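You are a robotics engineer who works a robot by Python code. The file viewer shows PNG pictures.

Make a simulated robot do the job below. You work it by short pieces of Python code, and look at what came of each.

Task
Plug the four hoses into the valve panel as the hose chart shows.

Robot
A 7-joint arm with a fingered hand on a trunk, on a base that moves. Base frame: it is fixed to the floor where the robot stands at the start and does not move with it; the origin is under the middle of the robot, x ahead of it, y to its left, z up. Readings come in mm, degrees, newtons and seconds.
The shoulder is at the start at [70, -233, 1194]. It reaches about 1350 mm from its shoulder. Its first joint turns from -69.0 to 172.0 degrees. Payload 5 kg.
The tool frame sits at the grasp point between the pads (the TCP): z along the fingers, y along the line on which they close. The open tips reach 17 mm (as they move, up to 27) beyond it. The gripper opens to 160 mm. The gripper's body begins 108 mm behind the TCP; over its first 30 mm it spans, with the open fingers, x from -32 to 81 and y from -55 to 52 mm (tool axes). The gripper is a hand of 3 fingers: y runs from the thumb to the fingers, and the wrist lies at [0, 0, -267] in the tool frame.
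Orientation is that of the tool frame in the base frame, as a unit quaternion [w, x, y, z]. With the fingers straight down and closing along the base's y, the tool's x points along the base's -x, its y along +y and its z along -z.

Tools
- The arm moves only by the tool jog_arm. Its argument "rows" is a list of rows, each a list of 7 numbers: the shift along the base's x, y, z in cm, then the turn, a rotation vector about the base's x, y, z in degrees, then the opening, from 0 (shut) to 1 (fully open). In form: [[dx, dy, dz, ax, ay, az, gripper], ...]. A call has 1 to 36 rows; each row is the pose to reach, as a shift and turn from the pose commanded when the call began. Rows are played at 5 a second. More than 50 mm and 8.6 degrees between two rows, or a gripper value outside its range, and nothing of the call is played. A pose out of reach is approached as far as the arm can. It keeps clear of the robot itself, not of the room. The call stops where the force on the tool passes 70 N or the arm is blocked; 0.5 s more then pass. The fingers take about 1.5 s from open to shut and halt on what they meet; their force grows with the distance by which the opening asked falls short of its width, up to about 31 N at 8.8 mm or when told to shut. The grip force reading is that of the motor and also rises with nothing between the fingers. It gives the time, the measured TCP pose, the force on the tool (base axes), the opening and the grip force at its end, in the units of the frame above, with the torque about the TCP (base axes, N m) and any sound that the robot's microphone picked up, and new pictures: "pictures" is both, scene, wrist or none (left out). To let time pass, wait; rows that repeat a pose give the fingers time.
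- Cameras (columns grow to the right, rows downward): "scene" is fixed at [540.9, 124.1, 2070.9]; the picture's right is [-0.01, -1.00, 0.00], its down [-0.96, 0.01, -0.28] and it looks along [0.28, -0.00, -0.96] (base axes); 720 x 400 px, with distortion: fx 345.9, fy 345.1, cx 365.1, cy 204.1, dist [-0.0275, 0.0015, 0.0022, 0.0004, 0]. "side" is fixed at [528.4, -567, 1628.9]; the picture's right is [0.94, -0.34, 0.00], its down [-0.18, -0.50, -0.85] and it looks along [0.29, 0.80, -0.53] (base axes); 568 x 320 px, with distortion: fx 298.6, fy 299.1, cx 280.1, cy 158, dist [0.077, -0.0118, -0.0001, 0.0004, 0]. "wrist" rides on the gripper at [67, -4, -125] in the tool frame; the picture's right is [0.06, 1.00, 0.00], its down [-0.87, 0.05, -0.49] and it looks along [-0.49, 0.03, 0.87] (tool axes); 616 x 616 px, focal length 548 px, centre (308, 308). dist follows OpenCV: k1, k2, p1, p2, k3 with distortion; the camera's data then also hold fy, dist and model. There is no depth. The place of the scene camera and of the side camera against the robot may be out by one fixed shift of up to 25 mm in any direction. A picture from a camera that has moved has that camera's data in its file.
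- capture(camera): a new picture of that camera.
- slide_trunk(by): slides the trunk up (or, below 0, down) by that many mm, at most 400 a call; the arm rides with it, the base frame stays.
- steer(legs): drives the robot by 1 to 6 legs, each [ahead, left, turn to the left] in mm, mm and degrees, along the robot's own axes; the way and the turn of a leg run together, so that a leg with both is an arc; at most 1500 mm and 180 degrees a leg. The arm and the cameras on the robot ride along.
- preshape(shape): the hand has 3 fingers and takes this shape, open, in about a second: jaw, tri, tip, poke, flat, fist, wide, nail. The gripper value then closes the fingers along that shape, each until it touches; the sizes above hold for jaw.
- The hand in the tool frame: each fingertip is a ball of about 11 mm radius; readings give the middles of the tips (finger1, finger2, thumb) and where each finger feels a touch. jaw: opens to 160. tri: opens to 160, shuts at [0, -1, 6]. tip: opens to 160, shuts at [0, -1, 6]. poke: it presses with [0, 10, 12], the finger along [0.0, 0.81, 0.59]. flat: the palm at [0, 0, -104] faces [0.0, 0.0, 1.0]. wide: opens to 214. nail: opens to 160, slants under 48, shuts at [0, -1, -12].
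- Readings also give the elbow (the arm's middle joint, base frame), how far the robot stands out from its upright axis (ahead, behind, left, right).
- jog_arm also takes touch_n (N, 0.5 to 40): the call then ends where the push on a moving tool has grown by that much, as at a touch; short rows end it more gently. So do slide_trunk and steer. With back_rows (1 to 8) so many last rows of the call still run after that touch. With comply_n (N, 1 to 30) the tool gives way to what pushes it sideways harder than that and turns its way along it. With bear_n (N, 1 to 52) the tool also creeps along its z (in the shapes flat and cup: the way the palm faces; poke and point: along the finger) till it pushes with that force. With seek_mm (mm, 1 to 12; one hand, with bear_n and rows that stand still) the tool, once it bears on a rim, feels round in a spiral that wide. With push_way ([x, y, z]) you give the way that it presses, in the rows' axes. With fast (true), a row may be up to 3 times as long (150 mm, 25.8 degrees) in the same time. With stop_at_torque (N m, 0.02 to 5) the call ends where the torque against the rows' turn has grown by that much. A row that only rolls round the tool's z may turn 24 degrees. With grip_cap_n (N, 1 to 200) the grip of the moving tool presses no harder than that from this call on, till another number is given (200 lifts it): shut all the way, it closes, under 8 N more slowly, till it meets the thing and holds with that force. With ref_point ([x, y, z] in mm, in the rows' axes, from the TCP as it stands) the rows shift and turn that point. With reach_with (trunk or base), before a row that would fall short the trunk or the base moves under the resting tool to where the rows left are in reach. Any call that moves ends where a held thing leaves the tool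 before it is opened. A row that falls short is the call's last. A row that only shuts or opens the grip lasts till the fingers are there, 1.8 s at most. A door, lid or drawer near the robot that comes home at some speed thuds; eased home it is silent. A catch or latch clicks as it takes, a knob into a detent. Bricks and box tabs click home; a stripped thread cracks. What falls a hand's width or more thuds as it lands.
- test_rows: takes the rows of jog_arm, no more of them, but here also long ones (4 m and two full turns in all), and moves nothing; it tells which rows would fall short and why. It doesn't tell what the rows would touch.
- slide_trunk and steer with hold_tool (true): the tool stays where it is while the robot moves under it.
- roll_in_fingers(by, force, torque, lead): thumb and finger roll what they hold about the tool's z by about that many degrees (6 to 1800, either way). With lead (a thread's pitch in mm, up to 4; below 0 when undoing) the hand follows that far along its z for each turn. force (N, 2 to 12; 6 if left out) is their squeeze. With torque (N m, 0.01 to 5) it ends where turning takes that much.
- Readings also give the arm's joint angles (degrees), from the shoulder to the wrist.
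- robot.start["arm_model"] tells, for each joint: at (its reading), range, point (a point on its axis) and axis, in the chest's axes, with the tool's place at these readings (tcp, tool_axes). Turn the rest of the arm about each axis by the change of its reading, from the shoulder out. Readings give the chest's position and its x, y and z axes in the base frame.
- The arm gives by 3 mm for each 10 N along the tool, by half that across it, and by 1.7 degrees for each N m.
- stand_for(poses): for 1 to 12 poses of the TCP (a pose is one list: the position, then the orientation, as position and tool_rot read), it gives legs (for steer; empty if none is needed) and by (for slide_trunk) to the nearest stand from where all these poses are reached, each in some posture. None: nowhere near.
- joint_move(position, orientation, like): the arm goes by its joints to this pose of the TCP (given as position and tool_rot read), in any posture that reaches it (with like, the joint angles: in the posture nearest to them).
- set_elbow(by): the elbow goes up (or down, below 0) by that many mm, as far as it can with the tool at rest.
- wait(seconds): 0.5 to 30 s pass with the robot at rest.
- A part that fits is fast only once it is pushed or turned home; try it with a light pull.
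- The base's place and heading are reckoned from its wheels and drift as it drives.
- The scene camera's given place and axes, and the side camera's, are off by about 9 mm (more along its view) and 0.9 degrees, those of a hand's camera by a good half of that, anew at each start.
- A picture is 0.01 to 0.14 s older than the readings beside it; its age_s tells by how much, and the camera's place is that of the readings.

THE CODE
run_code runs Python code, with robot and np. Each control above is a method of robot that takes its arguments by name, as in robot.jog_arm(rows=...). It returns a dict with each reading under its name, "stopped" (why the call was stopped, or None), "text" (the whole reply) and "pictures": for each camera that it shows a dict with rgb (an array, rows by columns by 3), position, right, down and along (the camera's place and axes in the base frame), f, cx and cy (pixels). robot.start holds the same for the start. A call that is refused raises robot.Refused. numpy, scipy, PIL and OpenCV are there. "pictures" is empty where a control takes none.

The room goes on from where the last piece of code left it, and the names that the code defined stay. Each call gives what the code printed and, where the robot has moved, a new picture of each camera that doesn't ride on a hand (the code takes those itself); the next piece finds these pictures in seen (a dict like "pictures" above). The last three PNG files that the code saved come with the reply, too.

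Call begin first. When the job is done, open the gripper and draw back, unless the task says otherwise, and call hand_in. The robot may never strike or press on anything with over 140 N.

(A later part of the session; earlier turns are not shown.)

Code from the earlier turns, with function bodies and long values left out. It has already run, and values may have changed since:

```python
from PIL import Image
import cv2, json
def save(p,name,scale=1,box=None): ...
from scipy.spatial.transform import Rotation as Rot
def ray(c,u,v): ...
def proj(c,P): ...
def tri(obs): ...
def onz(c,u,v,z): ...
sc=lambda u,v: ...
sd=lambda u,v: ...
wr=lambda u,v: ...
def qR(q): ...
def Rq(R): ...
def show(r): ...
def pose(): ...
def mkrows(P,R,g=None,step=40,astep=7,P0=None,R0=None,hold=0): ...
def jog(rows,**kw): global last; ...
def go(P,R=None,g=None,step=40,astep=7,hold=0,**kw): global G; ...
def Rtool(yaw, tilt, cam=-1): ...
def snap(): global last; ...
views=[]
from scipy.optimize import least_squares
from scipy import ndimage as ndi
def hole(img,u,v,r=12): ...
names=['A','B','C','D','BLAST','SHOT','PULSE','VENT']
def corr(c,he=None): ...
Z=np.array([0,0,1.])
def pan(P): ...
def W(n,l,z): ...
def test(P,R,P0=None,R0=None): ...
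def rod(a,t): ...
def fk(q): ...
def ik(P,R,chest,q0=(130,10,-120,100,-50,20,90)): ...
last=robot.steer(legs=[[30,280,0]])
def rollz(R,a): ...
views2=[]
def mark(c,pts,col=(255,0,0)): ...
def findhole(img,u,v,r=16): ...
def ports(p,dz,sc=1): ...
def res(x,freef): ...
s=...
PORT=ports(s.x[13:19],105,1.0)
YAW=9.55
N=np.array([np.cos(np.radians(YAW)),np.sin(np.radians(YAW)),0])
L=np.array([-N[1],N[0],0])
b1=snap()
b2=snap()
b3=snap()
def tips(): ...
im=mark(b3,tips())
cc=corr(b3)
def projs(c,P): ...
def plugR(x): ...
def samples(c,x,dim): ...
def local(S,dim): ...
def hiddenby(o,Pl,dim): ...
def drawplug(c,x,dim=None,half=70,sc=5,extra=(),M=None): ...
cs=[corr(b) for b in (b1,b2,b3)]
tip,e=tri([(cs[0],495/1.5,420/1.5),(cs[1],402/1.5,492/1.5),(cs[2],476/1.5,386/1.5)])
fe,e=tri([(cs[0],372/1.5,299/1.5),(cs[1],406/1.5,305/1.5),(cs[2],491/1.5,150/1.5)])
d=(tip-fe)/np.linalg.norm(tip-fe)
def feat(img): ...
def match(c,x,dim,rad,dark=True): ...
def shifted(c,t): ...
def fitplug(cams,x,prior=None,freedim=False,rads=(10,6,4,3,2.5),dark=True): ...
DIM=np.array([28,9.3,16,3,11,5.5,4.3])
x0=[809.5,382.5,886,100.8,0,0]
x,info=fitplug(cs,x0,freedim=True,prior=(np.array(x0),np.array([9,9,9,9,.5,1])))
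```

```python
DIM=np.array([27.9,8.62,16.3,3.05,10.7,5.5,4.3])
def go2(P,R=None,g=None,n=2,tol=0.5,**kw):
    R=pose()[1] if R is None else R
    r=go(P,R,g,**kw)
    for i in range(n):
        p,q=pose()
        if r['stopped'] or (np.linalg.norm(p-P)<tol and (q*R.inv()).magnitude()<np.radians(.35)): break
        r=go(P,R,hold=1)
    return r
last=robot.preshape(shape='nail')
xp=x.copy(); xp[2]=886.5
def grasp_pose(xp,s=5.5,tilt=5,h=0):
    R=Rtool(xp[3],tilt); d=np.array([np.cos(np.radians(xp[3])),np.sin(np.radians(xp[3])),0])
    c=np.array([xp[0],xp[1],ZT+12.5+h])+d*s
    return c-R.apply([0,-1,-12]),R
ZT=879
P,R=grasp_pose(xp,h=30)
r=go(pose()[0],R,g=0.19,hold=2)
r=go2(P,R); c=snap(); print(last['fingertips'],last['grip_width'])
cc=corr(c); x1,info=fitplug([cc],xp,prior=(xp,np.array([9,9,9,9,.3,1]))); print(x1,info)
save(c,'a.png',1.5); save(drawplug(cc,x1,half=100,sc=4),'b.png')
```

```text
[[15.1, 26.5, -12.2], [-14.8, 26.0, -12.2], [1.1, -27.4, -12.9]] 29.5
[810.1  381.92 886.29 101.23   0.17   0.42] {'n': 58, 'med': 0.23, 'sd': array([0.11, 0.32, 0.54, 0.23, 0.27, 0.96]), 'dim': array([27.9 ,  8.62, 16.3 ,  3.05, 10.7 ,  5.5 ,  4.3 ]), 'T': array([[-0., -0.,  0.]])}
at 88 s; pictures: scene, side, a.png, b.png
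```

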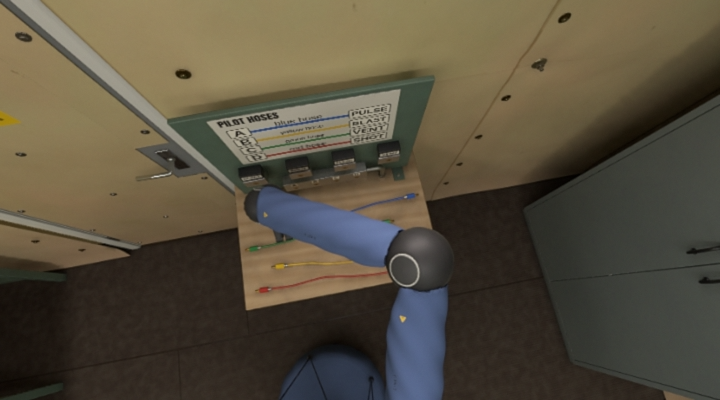

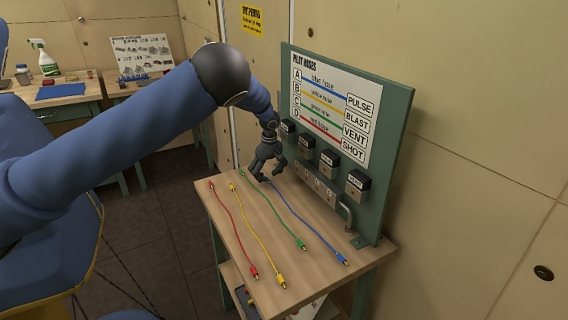

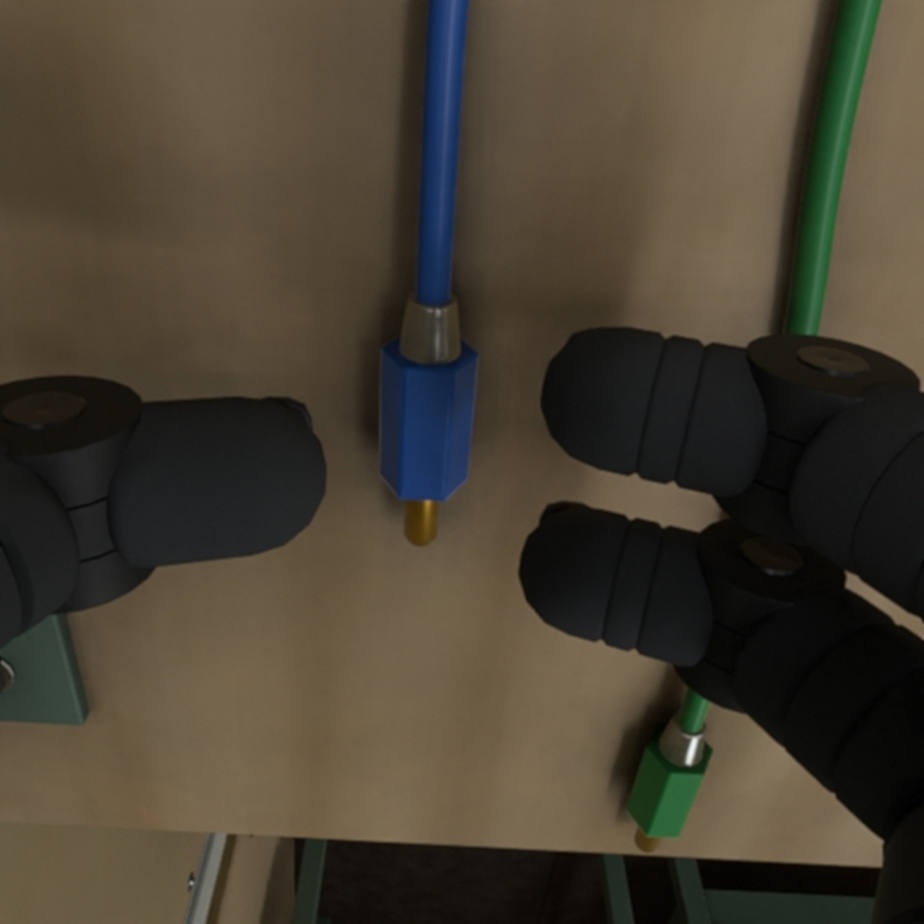

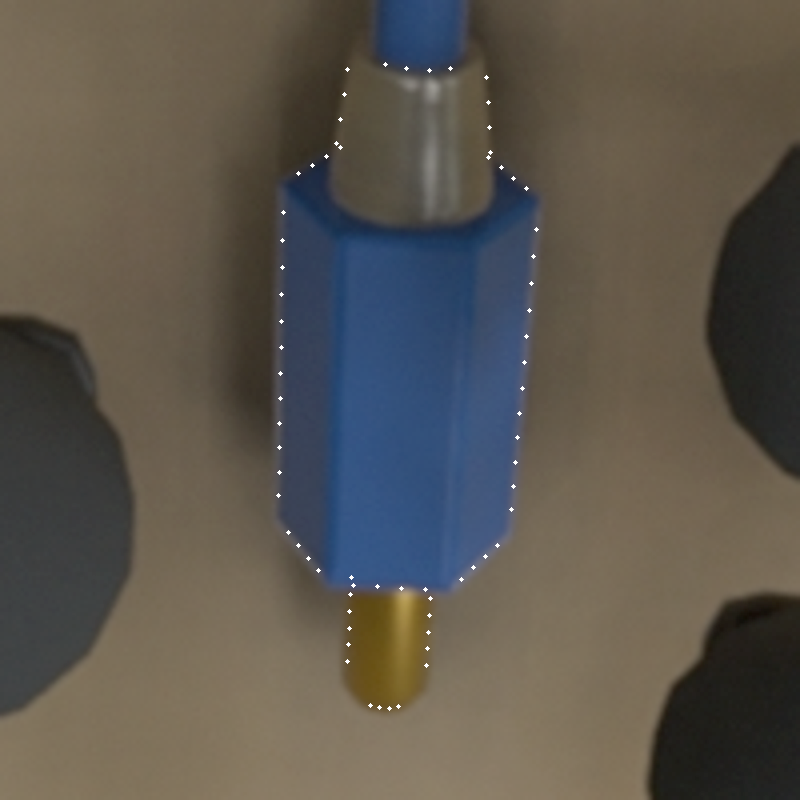

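```python
xp=x1.copy()
P,R=grasp_pose(xp,h=7); r=go2(P,R)
P,R=grasp_pose(xp,h=-5); r=go(P,R,step=1.5,touch_n=2.5); print(r['text'])
c=snap(); cc=corr(c); x1,info=fitplug([cc],xp,prior=(xp,np.array([9,9,9,9,.3,1]))); print(x1,info)
def intool(x):
    P,R=pose(); return R.inv().apply(x[:3]-P), (R.inv()*plugR(x)).apply([1,0,0])
print(intool(x1)); print(np.array(tips()))
save(c,'a.png',1.5)
```

```text
STOPPED: stopped in row 8: the force on the tool changed by as much as was asked; the commanded pose now lies on the row's line, as far along as the tool got
  off by [-1.35 -0.75  6.15] 0.4 deg
time: 91.9
position: [806.5, 387.4, 880.7]
tool_rot: [-0.025, 0.771, -0.635, -0.032]
force: [0.7, -0.2, 2.0]
wrist_torque: [-0.03, -0.01, -0.01]
grip_width: 29.3
grasp_force: 0.0
shape: nail
fingertips: [[15.3, 25.2, -12.3], [-14.8, 26.0, -12.2], [1.1, -27.4, -12.9]]
touch: [[20.3, 20.1, -1.6], -, -]
joint angles: [118.5, 5.3, -127.4, 94.2, -48.7, 26.8, -11.2]
elbow: [606.9, 31.1, 1444.8]
joints allow a turn about the tool's z of: [190.0, -170.0]
trunk travel left (down, up): [-586.0, 354.0]
robot x, y, heading: [33.2, 281.7, -0.1]
stands out: [865.0, 280.0, 280.0, 342.0]
chest position: [38.8, 281.5, 1194.2]
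chest axes: [[1.0, -0.0032, -0.0049], [0.0032, 1.0, 0.0016], [0.0049, -0.0017, 1.0]]
stopped in row 8: the force on the tool changed by as much as was asked; the commanded pose now lies on the row's line, as far along as the tool got
[808.32 379.74 887.82 100.75   0.18   0.37] {'n': 56, 'med': 0.24, 'sd': array([0.1 , 0.31, 0.42, 0.21, 0.26, 0.92]), 'dim': array([27.9 ,  8.62, 16.3 ,  3.05, 10.7 ,  5.5 ,  4.3 ]), 'T': array([[ 0.,  0., -0.]])}
(array([ 7.85,  0.74, -8.08]), array([-1.  , -0.01,  0.08]))
[[785.51 367.91 892.32]
 [779.27 396.73 893.82]
 [834.73 391.36 893.11]]
at 92 s; pictures: scene, side, a.png
```

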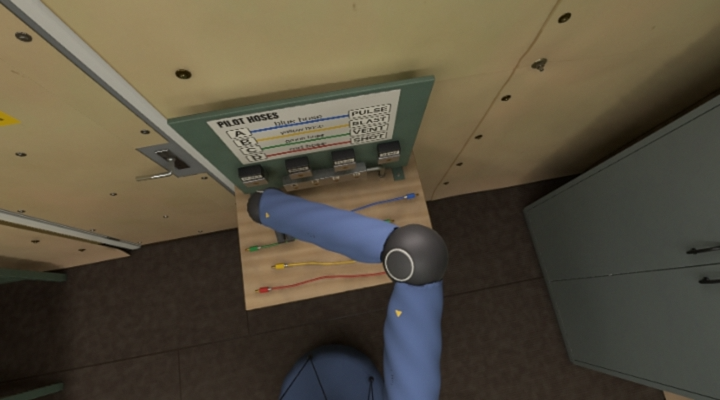

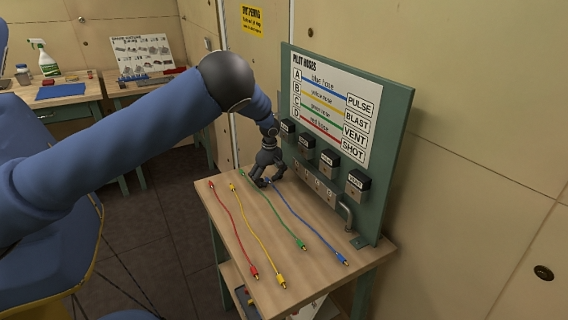

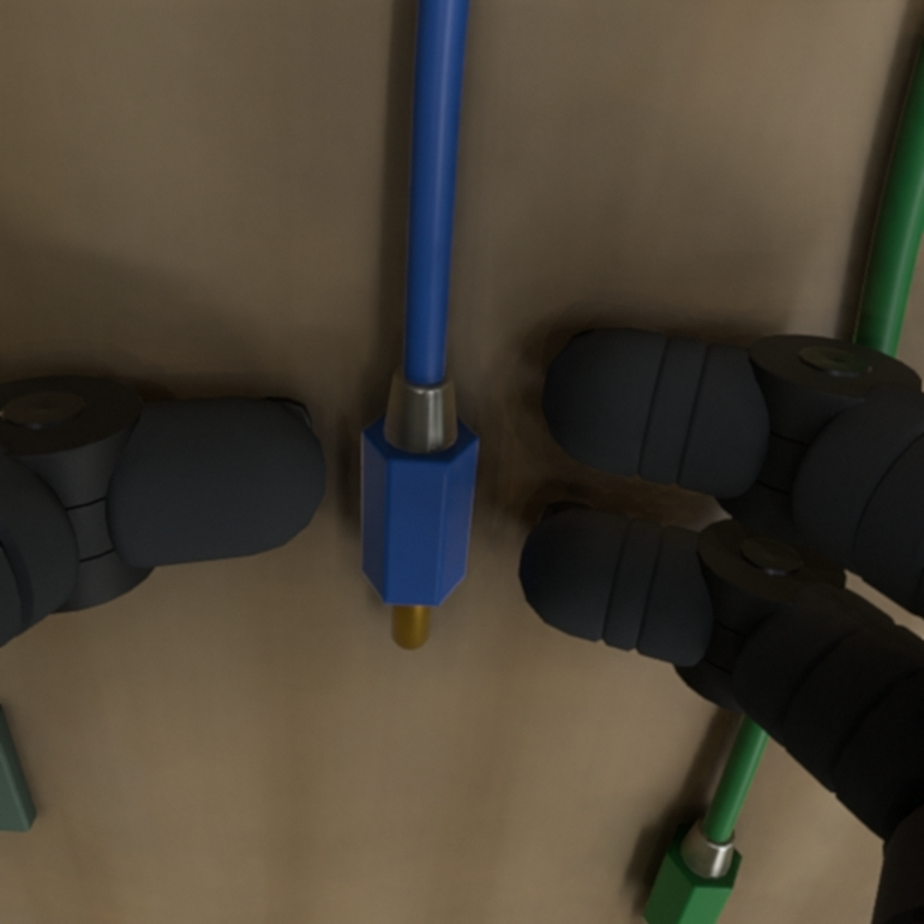

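```python
ZT=880
P,R=pose(); d=plugR(x1).apply([1,0,0])*[1,1,0]
r=go(P+[0,0,2]-d*3.0+R.apply([0,1,0])*1.0,R,hold=1)
r=go(pose()[0]-[0,0,5],R,step=1,touch_n=2)
c=snap(); x1,info=fitplug([corr(c)],x1,prior=(x1,np.array([9,9,9,9,.3,1]))); print(intool(x1))
G=0
r=jog([[0,0,0,0,0,0,0]]*4,grip_cap_n=5,bear_n=3); print(r['text'])
c=snap(); x2,info=fitplug([corr(c)],x1,prior=(x1,np.array([9,9,9,9,9,30]))); print(x2,intool(x2),info)
save(c,'a.png',1.5); save(drawplug(corr(c),x2,half=100,sc=4),'b.png')
```

```text
STOPPED: stopped in row 3: the force on the tool changed by as much as was asked; the commanded pose now lies on the row's line, as far along as the tool got
  off by [0.3 0.7 3.8] 0.0 deg
(array([ 3.68, -1.4 , -6.24]), array([-1.  , -0.  ,  0.08]))
time: 98.2
position: [807.7, 384.5, 879.8]
tool_rot: [-0.026, 0.771, -0.635, -0.032]
force: [0.3, -1.0, 3.7]
mean force: [-0.01, -0.05, 2.95]
wrist_torque: [0.02, 0.01, 0.04]
grip_width: 8.4
grasp_force: 5.4
shape: nail
fingertips: [[14.9, 11.2, -11.7], [-15.2, 14.0, -11.9], [-0.4, -18.5, -14.0]]
touch: [[10.8, 2.5, -10.5], [-15.6, 6.1, -6.4], [0.0, -10.2, -7.7]]
joint angles: [118.5, 5.7, -127.5, 94.4, -48.7, 26.6, -11.5]
elbow: [606.5, 22.6, 1444.9]
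joints allow a turn about the tool's z of: [190.0, -170.0]
trunk travel left (down, up): [-586.0, 354.0]
robot x, y, heading: [33.2, 281.7, -0.1]
stands out: [862.0, 280.0, 280.0, 346.0]
chest position: [38.6, 281.4, 1194.3]
chest axes: [[1.0, -0.0032, -0.0048], [0.0032, 1.0, 0.0017], [0.0048, -0.0017, 1.0]]
[810.15 381.16 887.06  99.98   0.16  -0.82] (array([ 3.14, -1.76, -7.54]), array([-1.  , -0.02,  0.08])) {'n': 35, 'med': 0.24, 'sd': array([0.21, 0.7 , 0.96, 0.29, 0.62, 2.88]), 'dim': array([27.9 ,  8.62, 16.3 ,  3.05, 10.7 ,  5.5 ,  4.3 ]), 'T': array([[-0., -0., -0.]])}
at 99 s; pictures: scene, side, a.png, b.png
```

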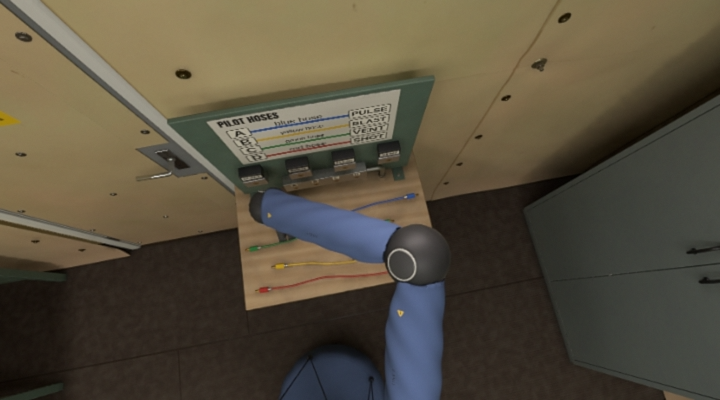

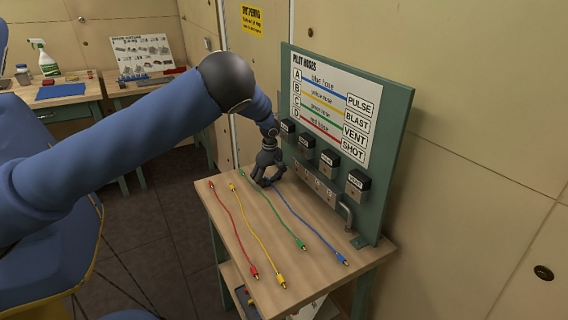

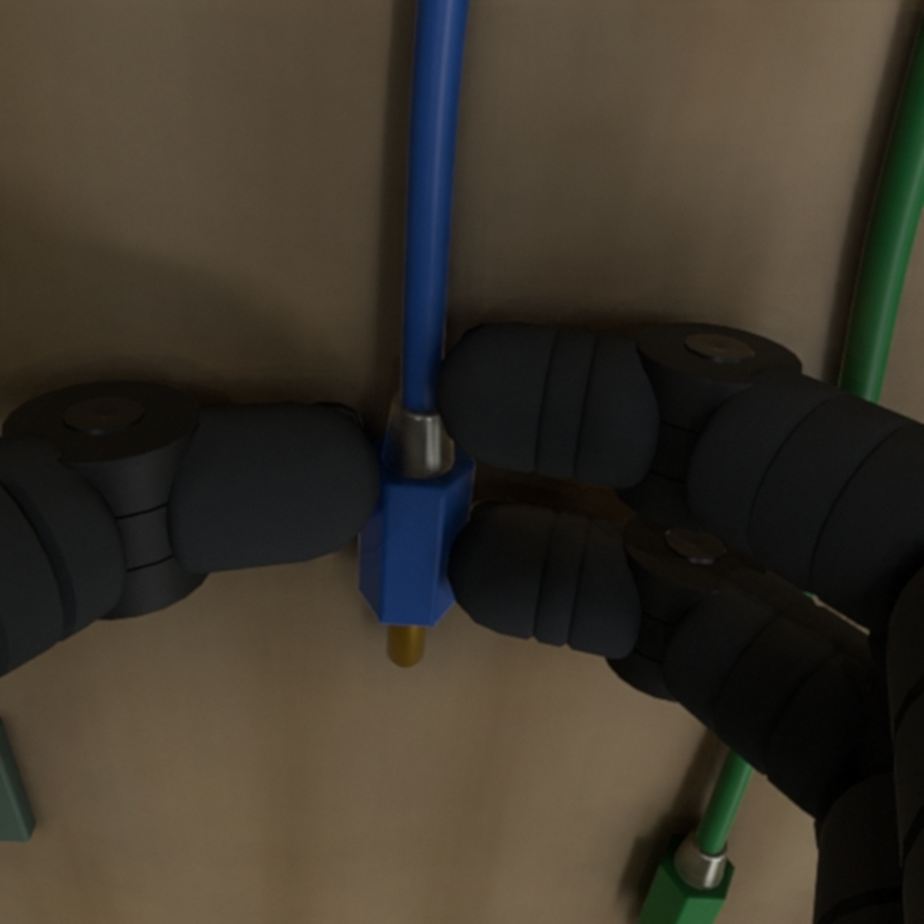

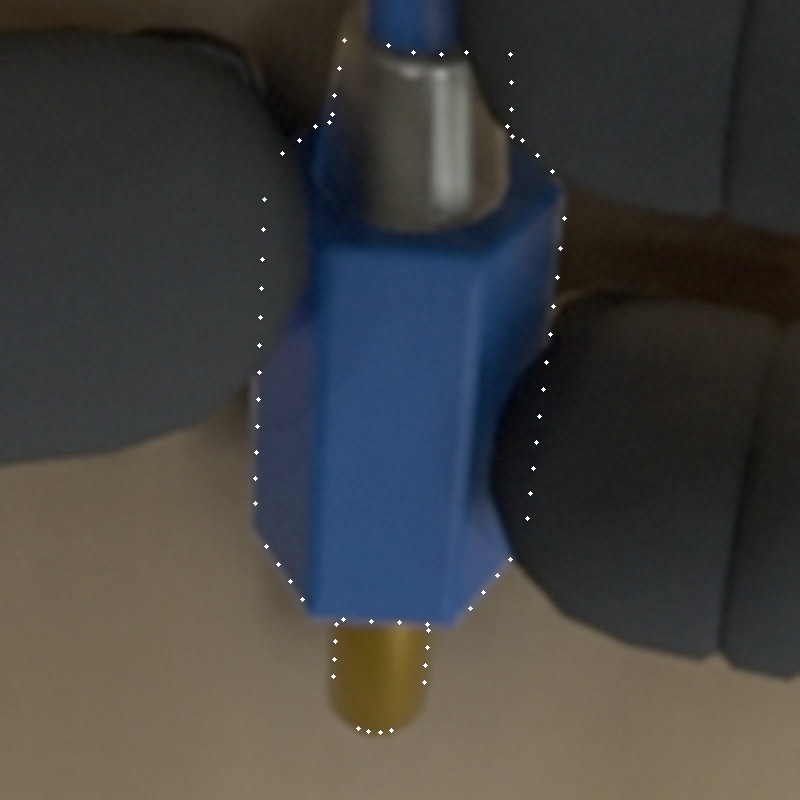

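```python
def brief(r=None):
    r=last if r is None else r
    print('pos',np.round(pan(r['position']),1),'F',r.get('mean force',r['force']),'w',r['grip_width'],'gf',r['grasp_force'],'touch',r.get('touch'),[l for l in r['text'].split('\n') if 'sound' in l or 'heard' in l or 'click' in l])
def fit_held(xt=None,sd=(3,3,3,6,6,20),rads=(10,6,4,3,2.5),c=None):
    """xt: plug pose in tool frame (pos, Rotation); returns world x and updates HELD"""
    global HELD
    c=snap() if c is None else c; P,R=c['P'],c['R']; pt,Rt=HELD if xt is None else xt
    e=(R*Rt).as_euler('ZYX',degrees=True); x0=np.array([*(P+R.apply(pt)),e[0],-e[1],e[2]])
    cc=corr(c); x,info=fitplug([cc],x0,prior=(x0,np.array(sd)),rads=rads)
    HELD=(R.inv().apply(x[:3]-P),R.inv()*plugR(x))
    print('plug pan',pan(x[:3]),'yaw',round(x[3]-YAW,1),'pitch',round(x[4],1),'roll',round(x[5],1),'| tool',HELD[0],HELD[1].apply([1,0,0]),'| n',info['n'],info['med'],info['sd'])
    return c,x
P,R=pose(); HELD=(R.inv().apply(x2[:3]-P),R.inv()*plugR(x2))
r=jog([[0,0,0,0,0,0,0]]*3,grip_cap_n=10); brief()
r=go(pose()[0]+[0,0,25],step=5); brief(); print(r['fingertips'])
c,x=fit_held()
save(c,'a.png',1.5); save(drawplug(corr(c),x,half=100,sc=4),'b.png')
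```

```text
pos [-95.7 166.8 879.8] F [0.06, -0.08, 3.3] w 8.4 gf 4.8 touch [[10.7, 2.3, -10.2], [-14.6, 5.9, -7.4], [-0.8, -9.7, -7.5]] []
pos [-96.7 167.  903.5] F [-0.4, -0.1, 0.0] w 4.8 gf 9.8 touch [[10.1, 2.5, -5.0], [-14.0, 4.8, -3.5], [-3.8, -9.1, -4.6]] []
[[14.9, 10.3, -11.9], [-14.7, 12.9, -11.2], [0.3, -17.6, -12.8]]
plug pan [-95.31 164.05 908.19] yaw 89.4 pitch 2.7 roll -6.1 | tool [ 2.75 -1.46 -4.73] [-1.   -0.04  0.03] | n 36 0.22 [0.19 0.7  1.   0.3  0.68 3.69]
at 101 s; pictures: scene, side, a.png, b.png
```

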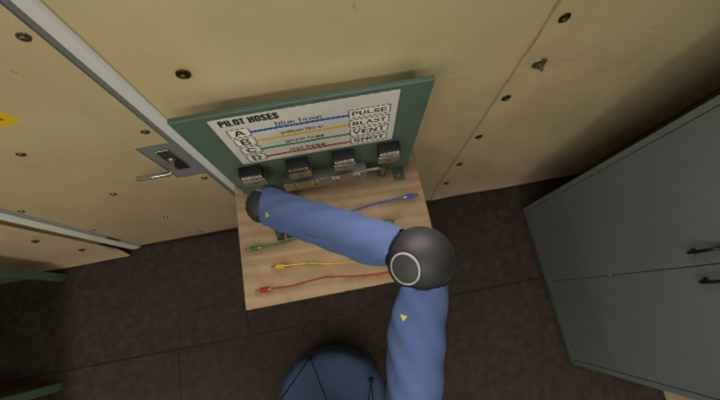

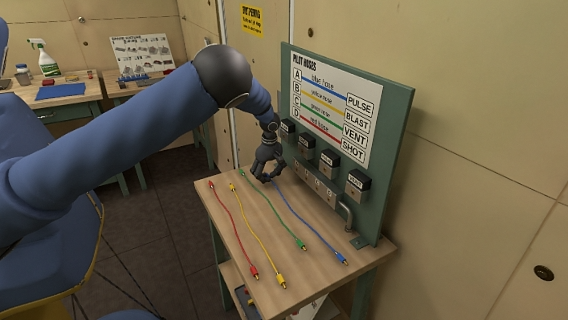

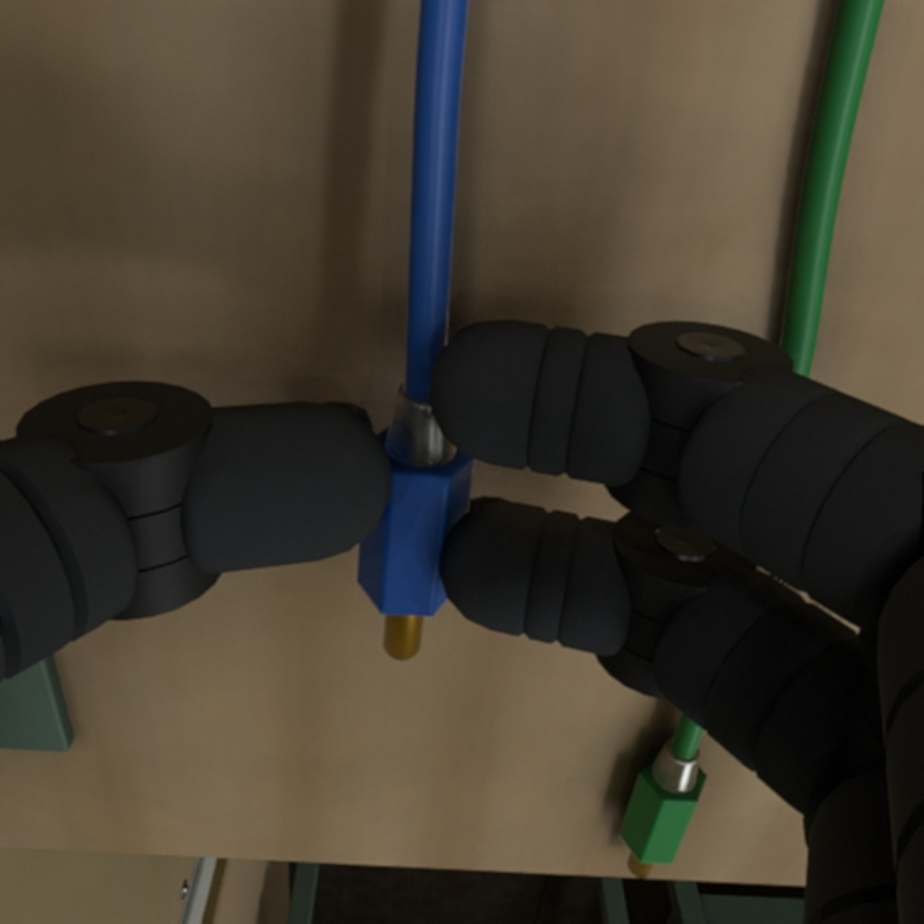

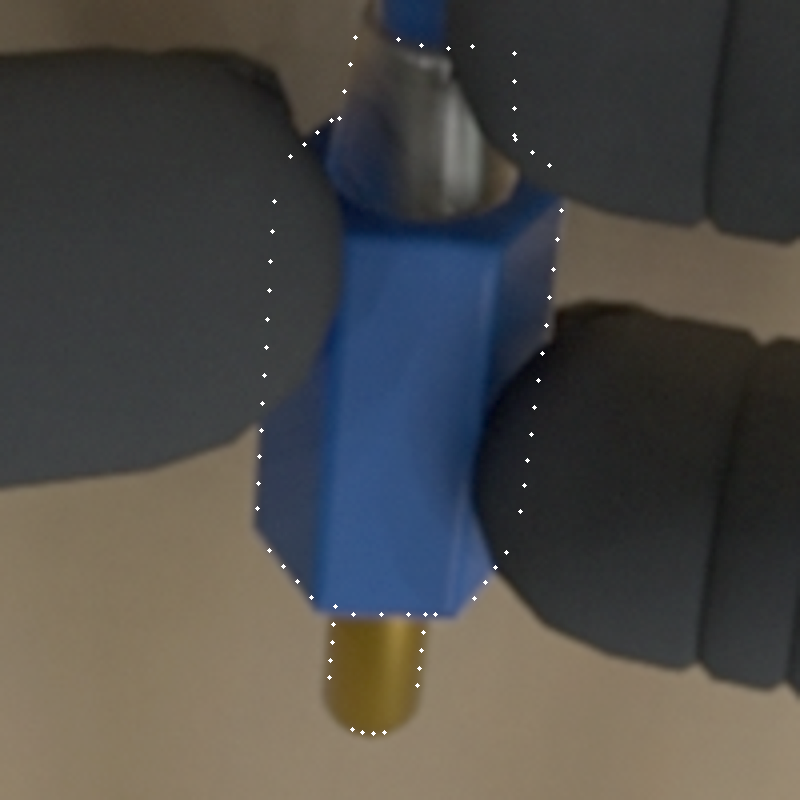

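```python
for i in range(2):
    last=robot.wait(seconds=2); brief(); c,x=fit_held()
save(drawplug(corr(c),x,half=100,sc=4),'b.png')
```

```text
pos [-96.8 167.1 903.6] F [-0.02, 0.06, -0.21] w 4.8 gf 9.7 touch [[10.8, 3.9, -3.7], [-14.0, 5.6, -3.8], [-3.9, -9.0, -4.2]] []
plug pan [-95.29 164.36 907.57] yaw 89.5 pitch 3.2 roll -4.0 | tool [ 2.38 -1.41 -4.18] [-1.   -0.04  0.02] | n 35 0.21 [0.19 0.63 0.91 0.3  0.64 3.33]
pos [-96.8 167.1 903.6] F [-0.17, 0.11, -0.17] w 4.8 gf 10.4 touch [[9.4, 3.0, -4.3], [-14.0, 5.0, -4.9], [-4.0, -8.4, -5.8]] []
plug pan [-95.21 164.6  907.37] yaw 89.4 pitch 3.2 roll -4.6 | tool [ 2.25 -1.47 -3.97] [-1.   -0.04  0.03] | n 36 0.21 [0.19 0.65 0.93 0.29 0.64 3.41]
at 106 s; pictures: scene, side, b.png
```

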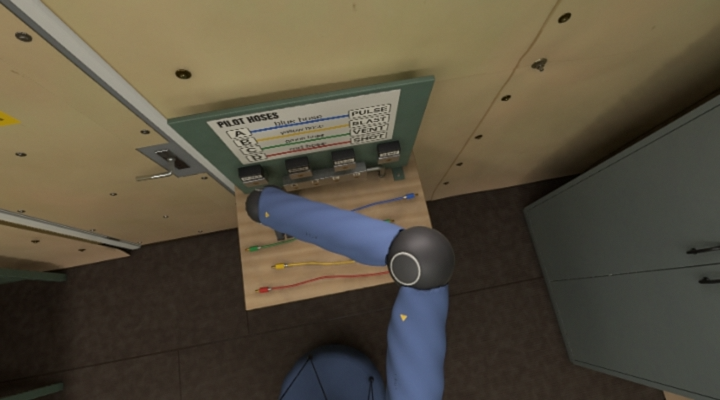

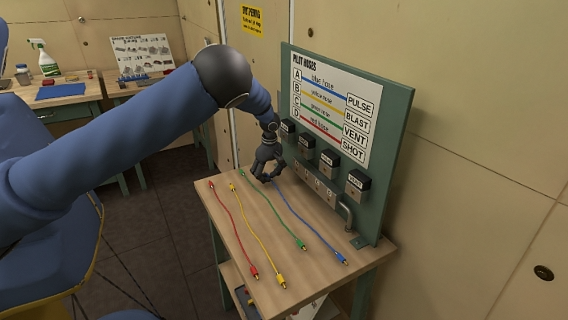

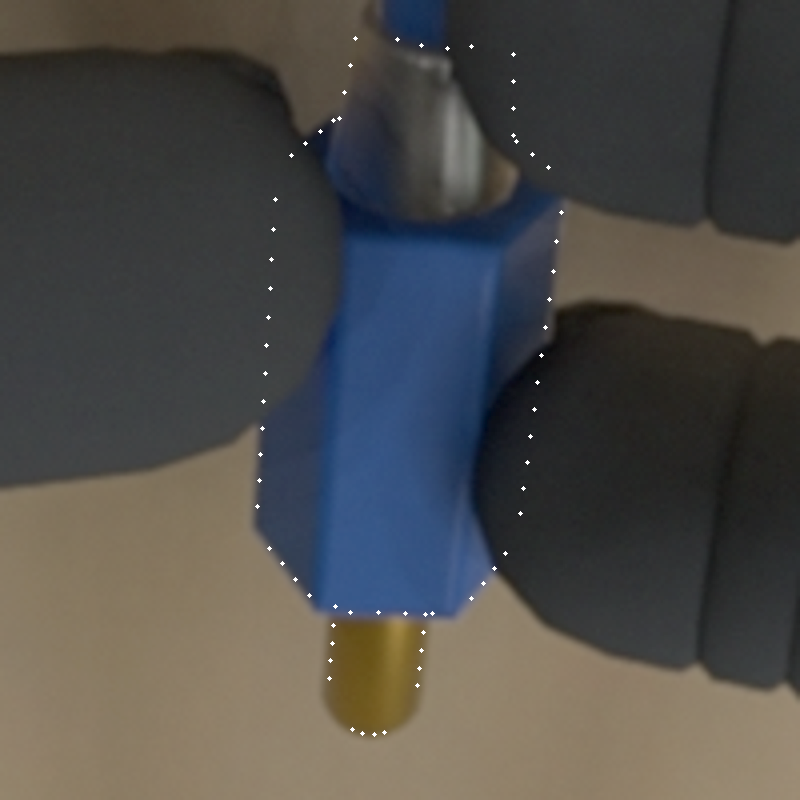

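```python
LT=DIM[0]+DIM[2]
def tool_for(tip,roll=0,pitch=0,yaw=0):
    """tool pose that puts the held pin tip at `tip`, along the port axis; hand rolled by roll deg (+ = hand leans to the left)"""
    pt,Rt=HELD; a=Rt.apply([1,0,0])
    R0=Rot.from_rotvec(-N*roll,degrees=True)*Rtool(YAW,0)
    want=Rot.from_euler('ZY',[YAW+yaw,-pitch],degrees=True).apply([1,0,0]); have=R0.apply(a)
    ax=np.cross(have,want); R=Rot.from_rotvec(ax/max(1e-9,np.linalg.norm(ax))*np.arcsin(min(1,np.linalg.norm(ax))))*R0
    return np.array(tip)-R.apply(pt+a*LT),R
r=go(W(-105,150,950),Rtool(80,3),step=12,astep=4); brief()
P,R=tool_for(PORT['A']-N*25); r=go(P,R,step=12,astep=4); brief()
c,x=fit_held()
save(mark(c,PORT.values()),'a.png',1.5); save(drawplug(corr(c),x,half=100,sc=4),'b.png')
```

```text
pos [-106.1  149.4  950.6] F [-0.5, 0.0, 0.0] w 4.7 gf 10.4 touch [[9.4, 2.7, -3.6], [-12.6, 5.7, -4.2], [-3.9, -8.7, -5.1]] []
pos [-65.2 107.4 948.4] F [-0.4, -0.7, 0.4] w 4.7 gf 10.3 touch [[10.0, 1.8, -4.0], [-15.1, 4.9, -5.2], [-2.5, -9.1, -4.8]] []
plug pan [-66.67 105.15 953.51] yaw 0.3 pitch -0.3 roll -3.2 | tool [ 2.04 -1.96 -4.86] [-1.   -0.02  0.03] | n 34 0.23 [0.65 0.22 1.01 0.32 0.67 2.94]
at 113 s; pictures: scene, side, a.png, b.png
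```

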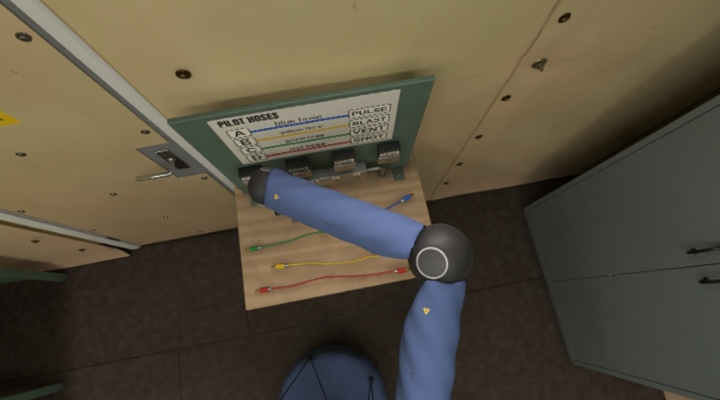

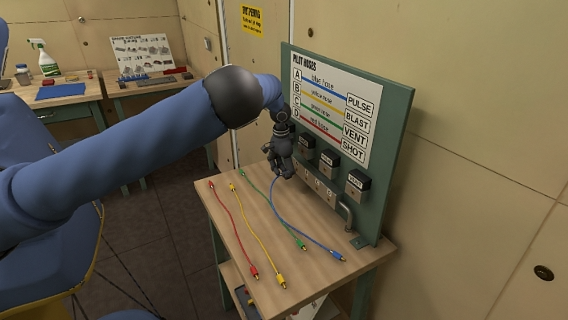

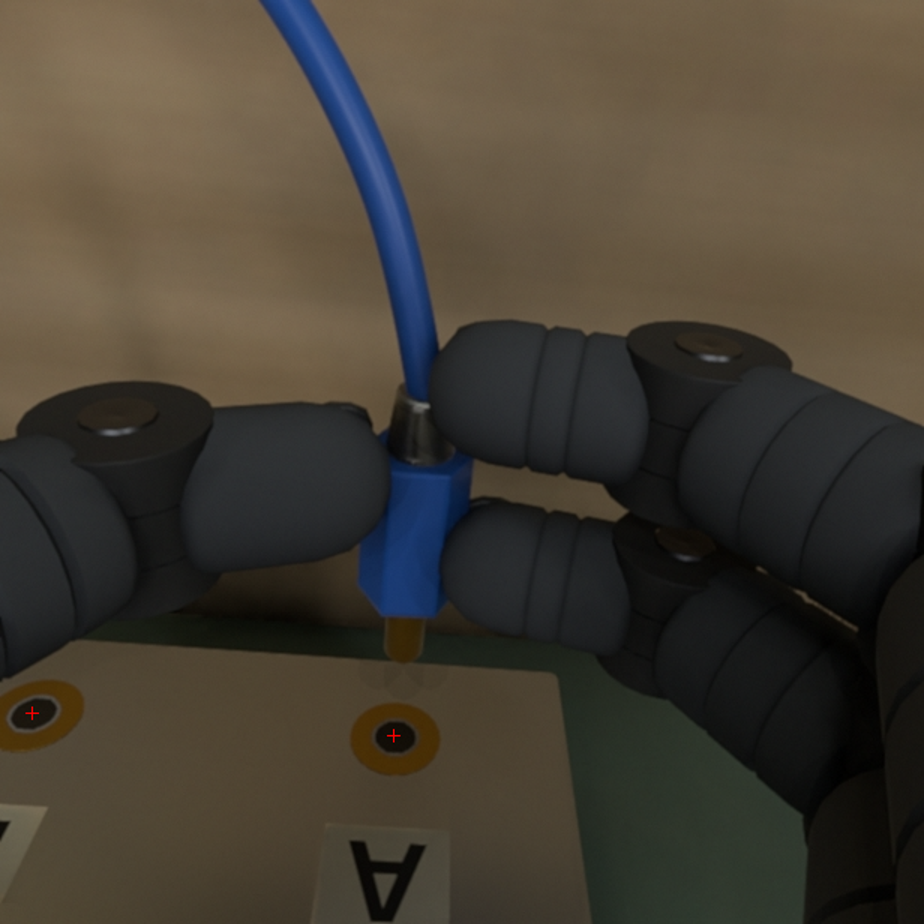

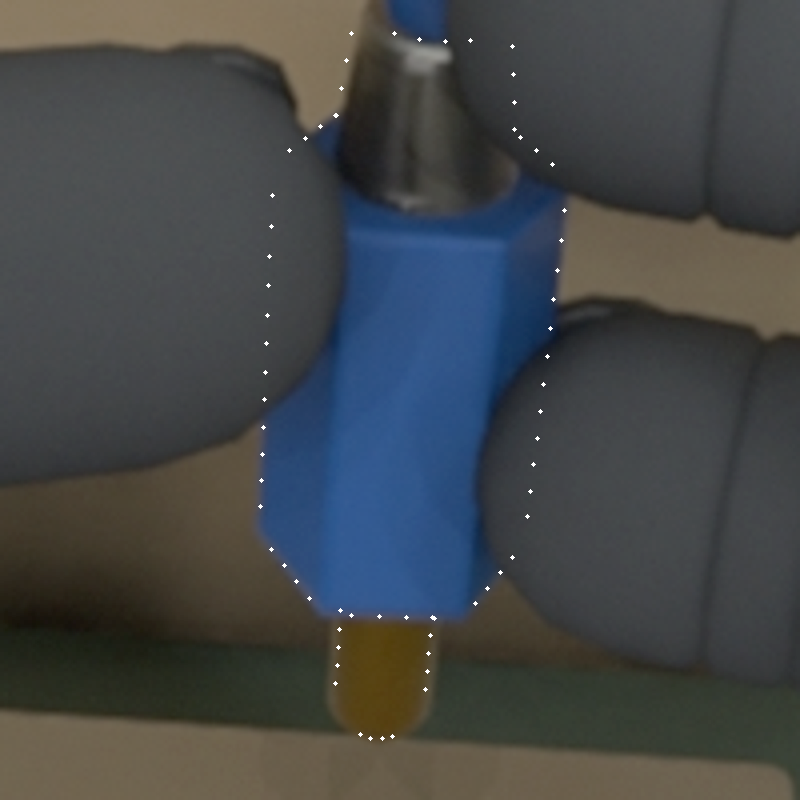

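```python
def portshift(c,skip=()):
    cc=corr(c); ob=[]
    for n in names:
        if n in skip: continue
        if (PORT[n]-cc['position'])@cc['along']<30: continue
        u=projs(cc,PORT[n]); 
        if not(5<u[0]<610 and 5<u[1]<610): continue
        # fit the outer edge of the orange ring (r = 8.7 mm) and the dark hole
        F=feat(c['rgb']); ang=np.linspace(0,2*np.pi,40,endpoint=False); D_=np.cos(ang)[:,None]*L+np.sin(ang)[:,None]*Z
        t=np.zeros(3); Rr=RING
        for rad in (3.5,2,1.2):
            ts=np.arange(Rr-rad,Rr+rad,.1); E=[]
            for d in D_:
                Q=projs(cc,PORT[n]+t+ts[:,None]*d); 
                if Q.min()<1 or Q.max()>614: continue
                pr=ndi.map_coordinates(F[...,0]-F[...,2],[Q[:,1],Q[:,0]],order=1)
                g=pr[:-6]-pr[6:]; j=g.argmax()
                if g[j]>6 and pr[j]>32 and pr[j+6]>-3: E.append(t+ts[j+3]*d)
            if len(E)<14: E=None;break
            E=np.array(E); E2=np.stack([E@L,E@Z],1)
            s=least_squares(lambda y:np.append(np.linalg.norm(E2-y[:2],axis=1)-y[2],(y[2]-RING)*1),[t@L,t@Z,Rr],loss='cauchy',f_scale=.25)
            t=s.x[0]*L+s.x[1]*Z; Rr=s.x[2]
        if E is not None and (abs(s.fun)<.3).sum()>12: ob.append((n,projs(cc,PORT[n]+t),Rr,int((abs(s.fun)<.3).sum())))
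    if not ob: return np.zeros(3),ob
    s=least_squares(lambda t:np.concatenate([(projs(cc,PORT[n]+t)-u)/.5 for n,u,_,_ in ob]+[t/1.2]),np.zeros(3))
    return s.x,[(n,round(r_,2),k) for n,u,r_,k in ob]
RING=8.5
def look(port,**kw):
    c,x=fit_held(**kw); t,ob=portshift(c)
    tip=x[:3]+plugR(x).apply([LT,0,0]); e=tip-(PORT[port]+t)
    print('shift',np.array([t@N,t@L,t[2]]),ob,'TIP-port (n,l,z)',np.array([e@N,e@L,e[2]]))
    return c,x,t,e
c,x,t,e=look('A')
P,R=tool_for(PORT['A']+t-N*6,pitch=1.5); r=go2(P,R,step=6)
c,x,t,e=look('A')
save(drawplug(corr(c),x,half=110,sc=4,extra=[PORT['A']+t]),'b.png')
```

```text
plug pan [-66.78 105.14 953.75] yaw 0.6 pitch -0.2 roll -2.7 | tool [ 2.16 -2.07 -5.09] [-1.   -0.02  0.03] | n 34 0.24 [0.66 0.22 1.02 0.33 0.68 2.95]
shift [ 0.56  0.29 -0.22] [('A', np.float64(8.71), 41), ('B', np.float64(8.63), 29)] TIP-port (n,l,z) [-23.18   0.32   1.16]
plug pan [-45.75 103.6  949.93] yaw -0.4 pitch 2.8 roll -1.1 | tool [ 0.13 -3.6  -3.93] [-1.   -0.02 -0.  ] | n 36 0.37 [0.63 0.21 0.97 0.33 0.69 4.11]
shift [-0.42 -0.51 -0.44] [('A', np.float64(8.74), 36)] TIP-port (n,l,z) [-1.22 -1.21 -0.16]
at 120 s; pictures: scene, side, b.png
```

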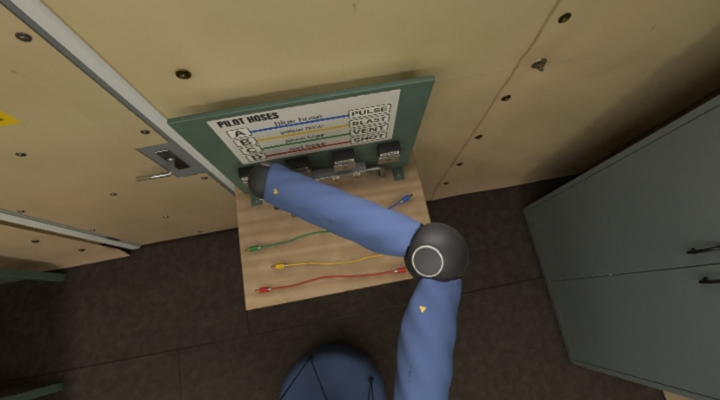

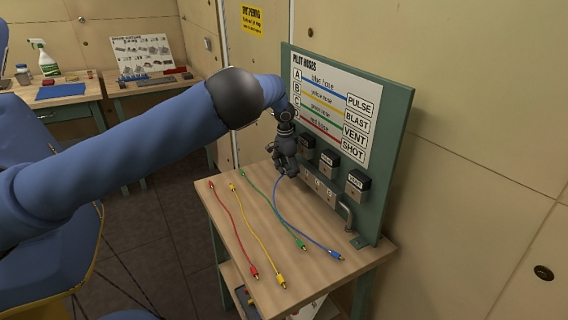

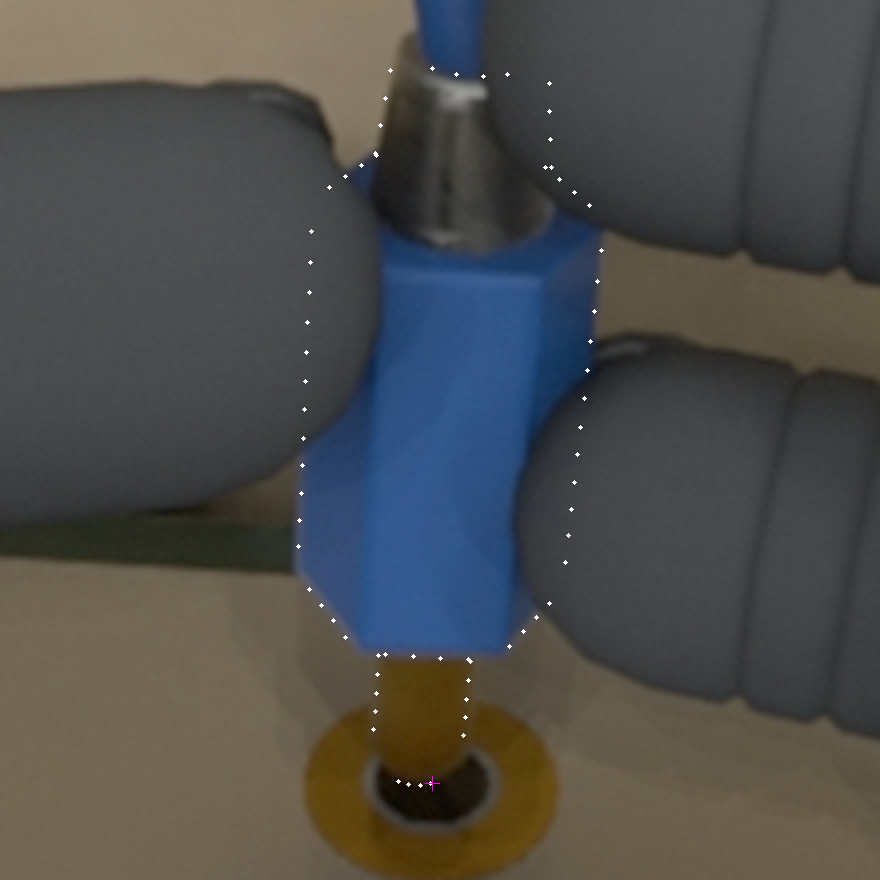

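```python
def camtool(c): return c['R'].inv().apply(c['position']-c['P']), c['R'].inv().apply(c['along'])*100, c['R'].inv().apply(c['right'])*100
for v in views2[:5]+[b1,b2,b3,c]: print(*camtool(v))
for i in range(3):
    c2=snap(); print(last['time'],last['position'],last['tool_rot'],c2['position'],*camtool(c2),last['mean force'])
print(P)
```

```text
[  65.79   -6.82 -126.4 ] [-48.97   2.99  87.14] [ 5.92 99.82 -0.09]
[  65.61   -5.84 -124.34] [-49.14   3.16  87.04] [ 6.4  99.79 -0.  ]
[  64.93   -3.81 -123.98] [-49.11   2.94  87.06] [ 6.28 99.8   0.16]
[  67.22   -3.05 -124.25] [-48.9    3.    87.17] [ 6.18 99.81  0.04]
[  65.03   -5.06 -124.51] [-49.12   3.05  87.05] [ 6.44 99.79  0.13]
[  67.15   -5.58 -125.27] [-49.2    3.08  87.01] [ 5.97 99.83 -0.16]
[  67.85   -3.19 -123.82] [-48.78   3.12  87.24] [ 6.49 99.79  0.05]
[  66.02   -3.49 -124.19] [-49.05   2.89  87.1 ] [ 6.11 99.81  0.14]
[  66.01   -6.76 -125.43] [-49.04   3.17  87.09] [ 6.27 99.8  -0.1 ]
124.2 [867.1, 333.9, 946.0] [0.023, -0.09, 0.996, 0.0] [ 797.7  314.9 1068.3] [  66.01   -6.76 -125.43] [-49.04   3.17  87.09] [ 6.27 99.8  -0.1 ] [0.05, -0.06, -0.63]
124.9 [867.1, 333.9, 946.0] [0.023, -0.09, 0.996, 0.0] [ 797.7  314.9 1068.3] [  66.01   -6.76 -125.43] [-49.04   3.17  87.09] [ 6.27 99.8  -0.1 ] [0.26, -0.06, -0.48]
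125.5 [867.1, 333.9, 946.0] [0.023, -0.09, 0.996, 0.0] [ 797.7  314.9 1068.3] [  66.01   -6.76 -125.43] [-49.04   3.18  87.09] [ 6.27 99.8  -0.1 ] [0.17, 0.04, 0.01]
[865.39 333.92 946.33]
at 126 s; pictures: scene, side
```

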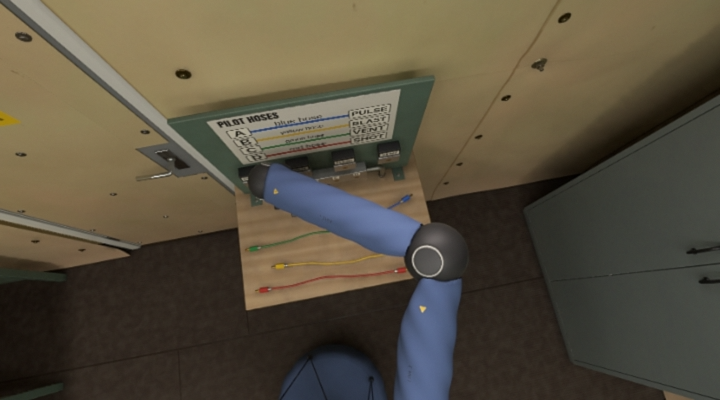

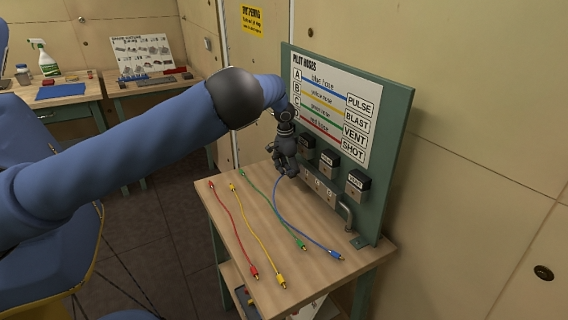

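```python
TN=np.array([66.8,-4.2,-124.8])
def camM(c): return Rot.from_matrix(np.array([c['right'],c['down'],c['along']]).T)
RN=Rot.concatenate([v['R'].inv()*camM(v) for v in views+views2+[b1,b2,b3]]).mean()
TN=np.mean([camtool(v)[0] for v in views+views2+[b1,b2,b3]],0); print(TN)
def snap(wait=True):
    global last
    if wait: last=robot.wait(seconds=0.5)
    c=robot.capture(camera='wrist')['pictures']['wrist']
    P,R=pose(); R2=camM(c)*RN.inv(); P2=c['position']-R2.apply(TN)
    R=Rot.concatenate([R,R2]).mean(); P=(P+P2)/2
    c['P'],c['R']=P,R; c['position']=P+R.apply(TN); c['right'],c['down'],c['along']=(R*RN).as_matrix().T
    return c
def rel(d,rv=(0,0,0),g=None,step=40,astep=7,hold=0,**kw):
    global G
    if g is not None: G=g
    d=np.array(d,float); rv=np.array(rv,float)
    n=int(max(1,np.ceil(np.linalg.norm(d)/step),np.ceil(np.linalg.norm(rv)/astep)))
    rows=[[float(v) for v in [*(d*(i/n)/10),*(rv*i/n),G]] for i in range(1,n+1)]; rows+=[rows[-1]]*hold
    return jog(rows,**kw)
def vec(n,l,z): return n*N+l*L+z*Z
def fpan(r=None):
    r=last if r is None else r; f=np.array(r.get('mean force',r['force'])); return np.array([f@N,f@L,f[2]])
def brief(r=None):
    r=last if r is None else r
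    print('pos',np.round(pan(r['position']),1),'Fnlz',fpan(r),'w',r['grip_width'],'gf',r['grasp_force'],'touch',r.get('touch'),[l for l in r['text'].split('\n') if 'sound' in l or 'heard' in l or 'click' in l])
RING=8.7
c,x,t,e=look('A')
r=rel(vec(0,-(e@L),-e[2]),hold=1)
c,x,t,e=look('A')
r=rel(vec(8,0,0),step=1,touch_n=3); brief()
c,x,t,e=look('A'); brief()
save(drawplug(corr(c),x,half=110,sc=4,extra=[PORT['A']+t]),'b.png')
```

```text
[  66.04   -4.89 -124.82]
plug pan [-45.36 104.35 948.99] yaw -0.2 pitch 3.0 roll -1.2 | tool [-0.22 -1.9  -2.67] [-1.   -0.02 -0.01] | n 35 0.41 [0.74 0.24 1.08 0.35 0.74 3.73]
shift [-0.59  0.3  -0.62] [('A', np.float64(8.76), 37)] TIP-port (n,l,z) [-0.68 -1.08 -0.73]
plug pan [-46.55 104.62 949.6 ] yaw -0.2 pitch 11.6 roll 2.9 | tool [ 0.37 -1.9  -1.28] [-0.99 -0.02 -0.15] | n 35 0.47 [0.97 0.27 1.27 0.37 1.01 3.93]
shift [-0.35 -0.45 -0.37] [('A', np.float64(8.82), 36)] TIP-port (n,l,z) [-2.93 -0.08  6.16]
STOPPED: stopped in row 8: the force on the tool changed by as much as was asked; the commanded pose now lies on the row's line, as far along as the tool got
pos [-37.6 107.  946.8] Fnlz [-0.74 -0.79 -0.7 ] w 4.6 gf 10.1 touch [[8.9, 2.7, -2.8], [-15.0, 6.3, -5.1], [-3.1, -9.1, -4.8]] []
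plug pan [-36.32 105.1  947.94] yaw -0.4 pitch 5.4 roll -2.4 | tool [-1.57 -1.7  -0.56] [-1.   -0.02 -0.05] | n 34 0.4 [0.77 0.25 1.12 0.37 0.8  3.87]
shift [-0.2  -0.01 -0.19] [('A', np.float64(8.7), 30)] TIP-port (n,l,z) [ 7.84 -0.17 -0.39]
pos [-37.6 107.  946.9] Fnlz [-0.76  0.26 -0.19] w 4.6 gf 9.7 touch [[9.2, 2.0, -2.3], [-14.2, 6.1, -5.1], [-2.7, -10.0, -5.3]] []
at 136 s; pictures: scene, side, b.png
```

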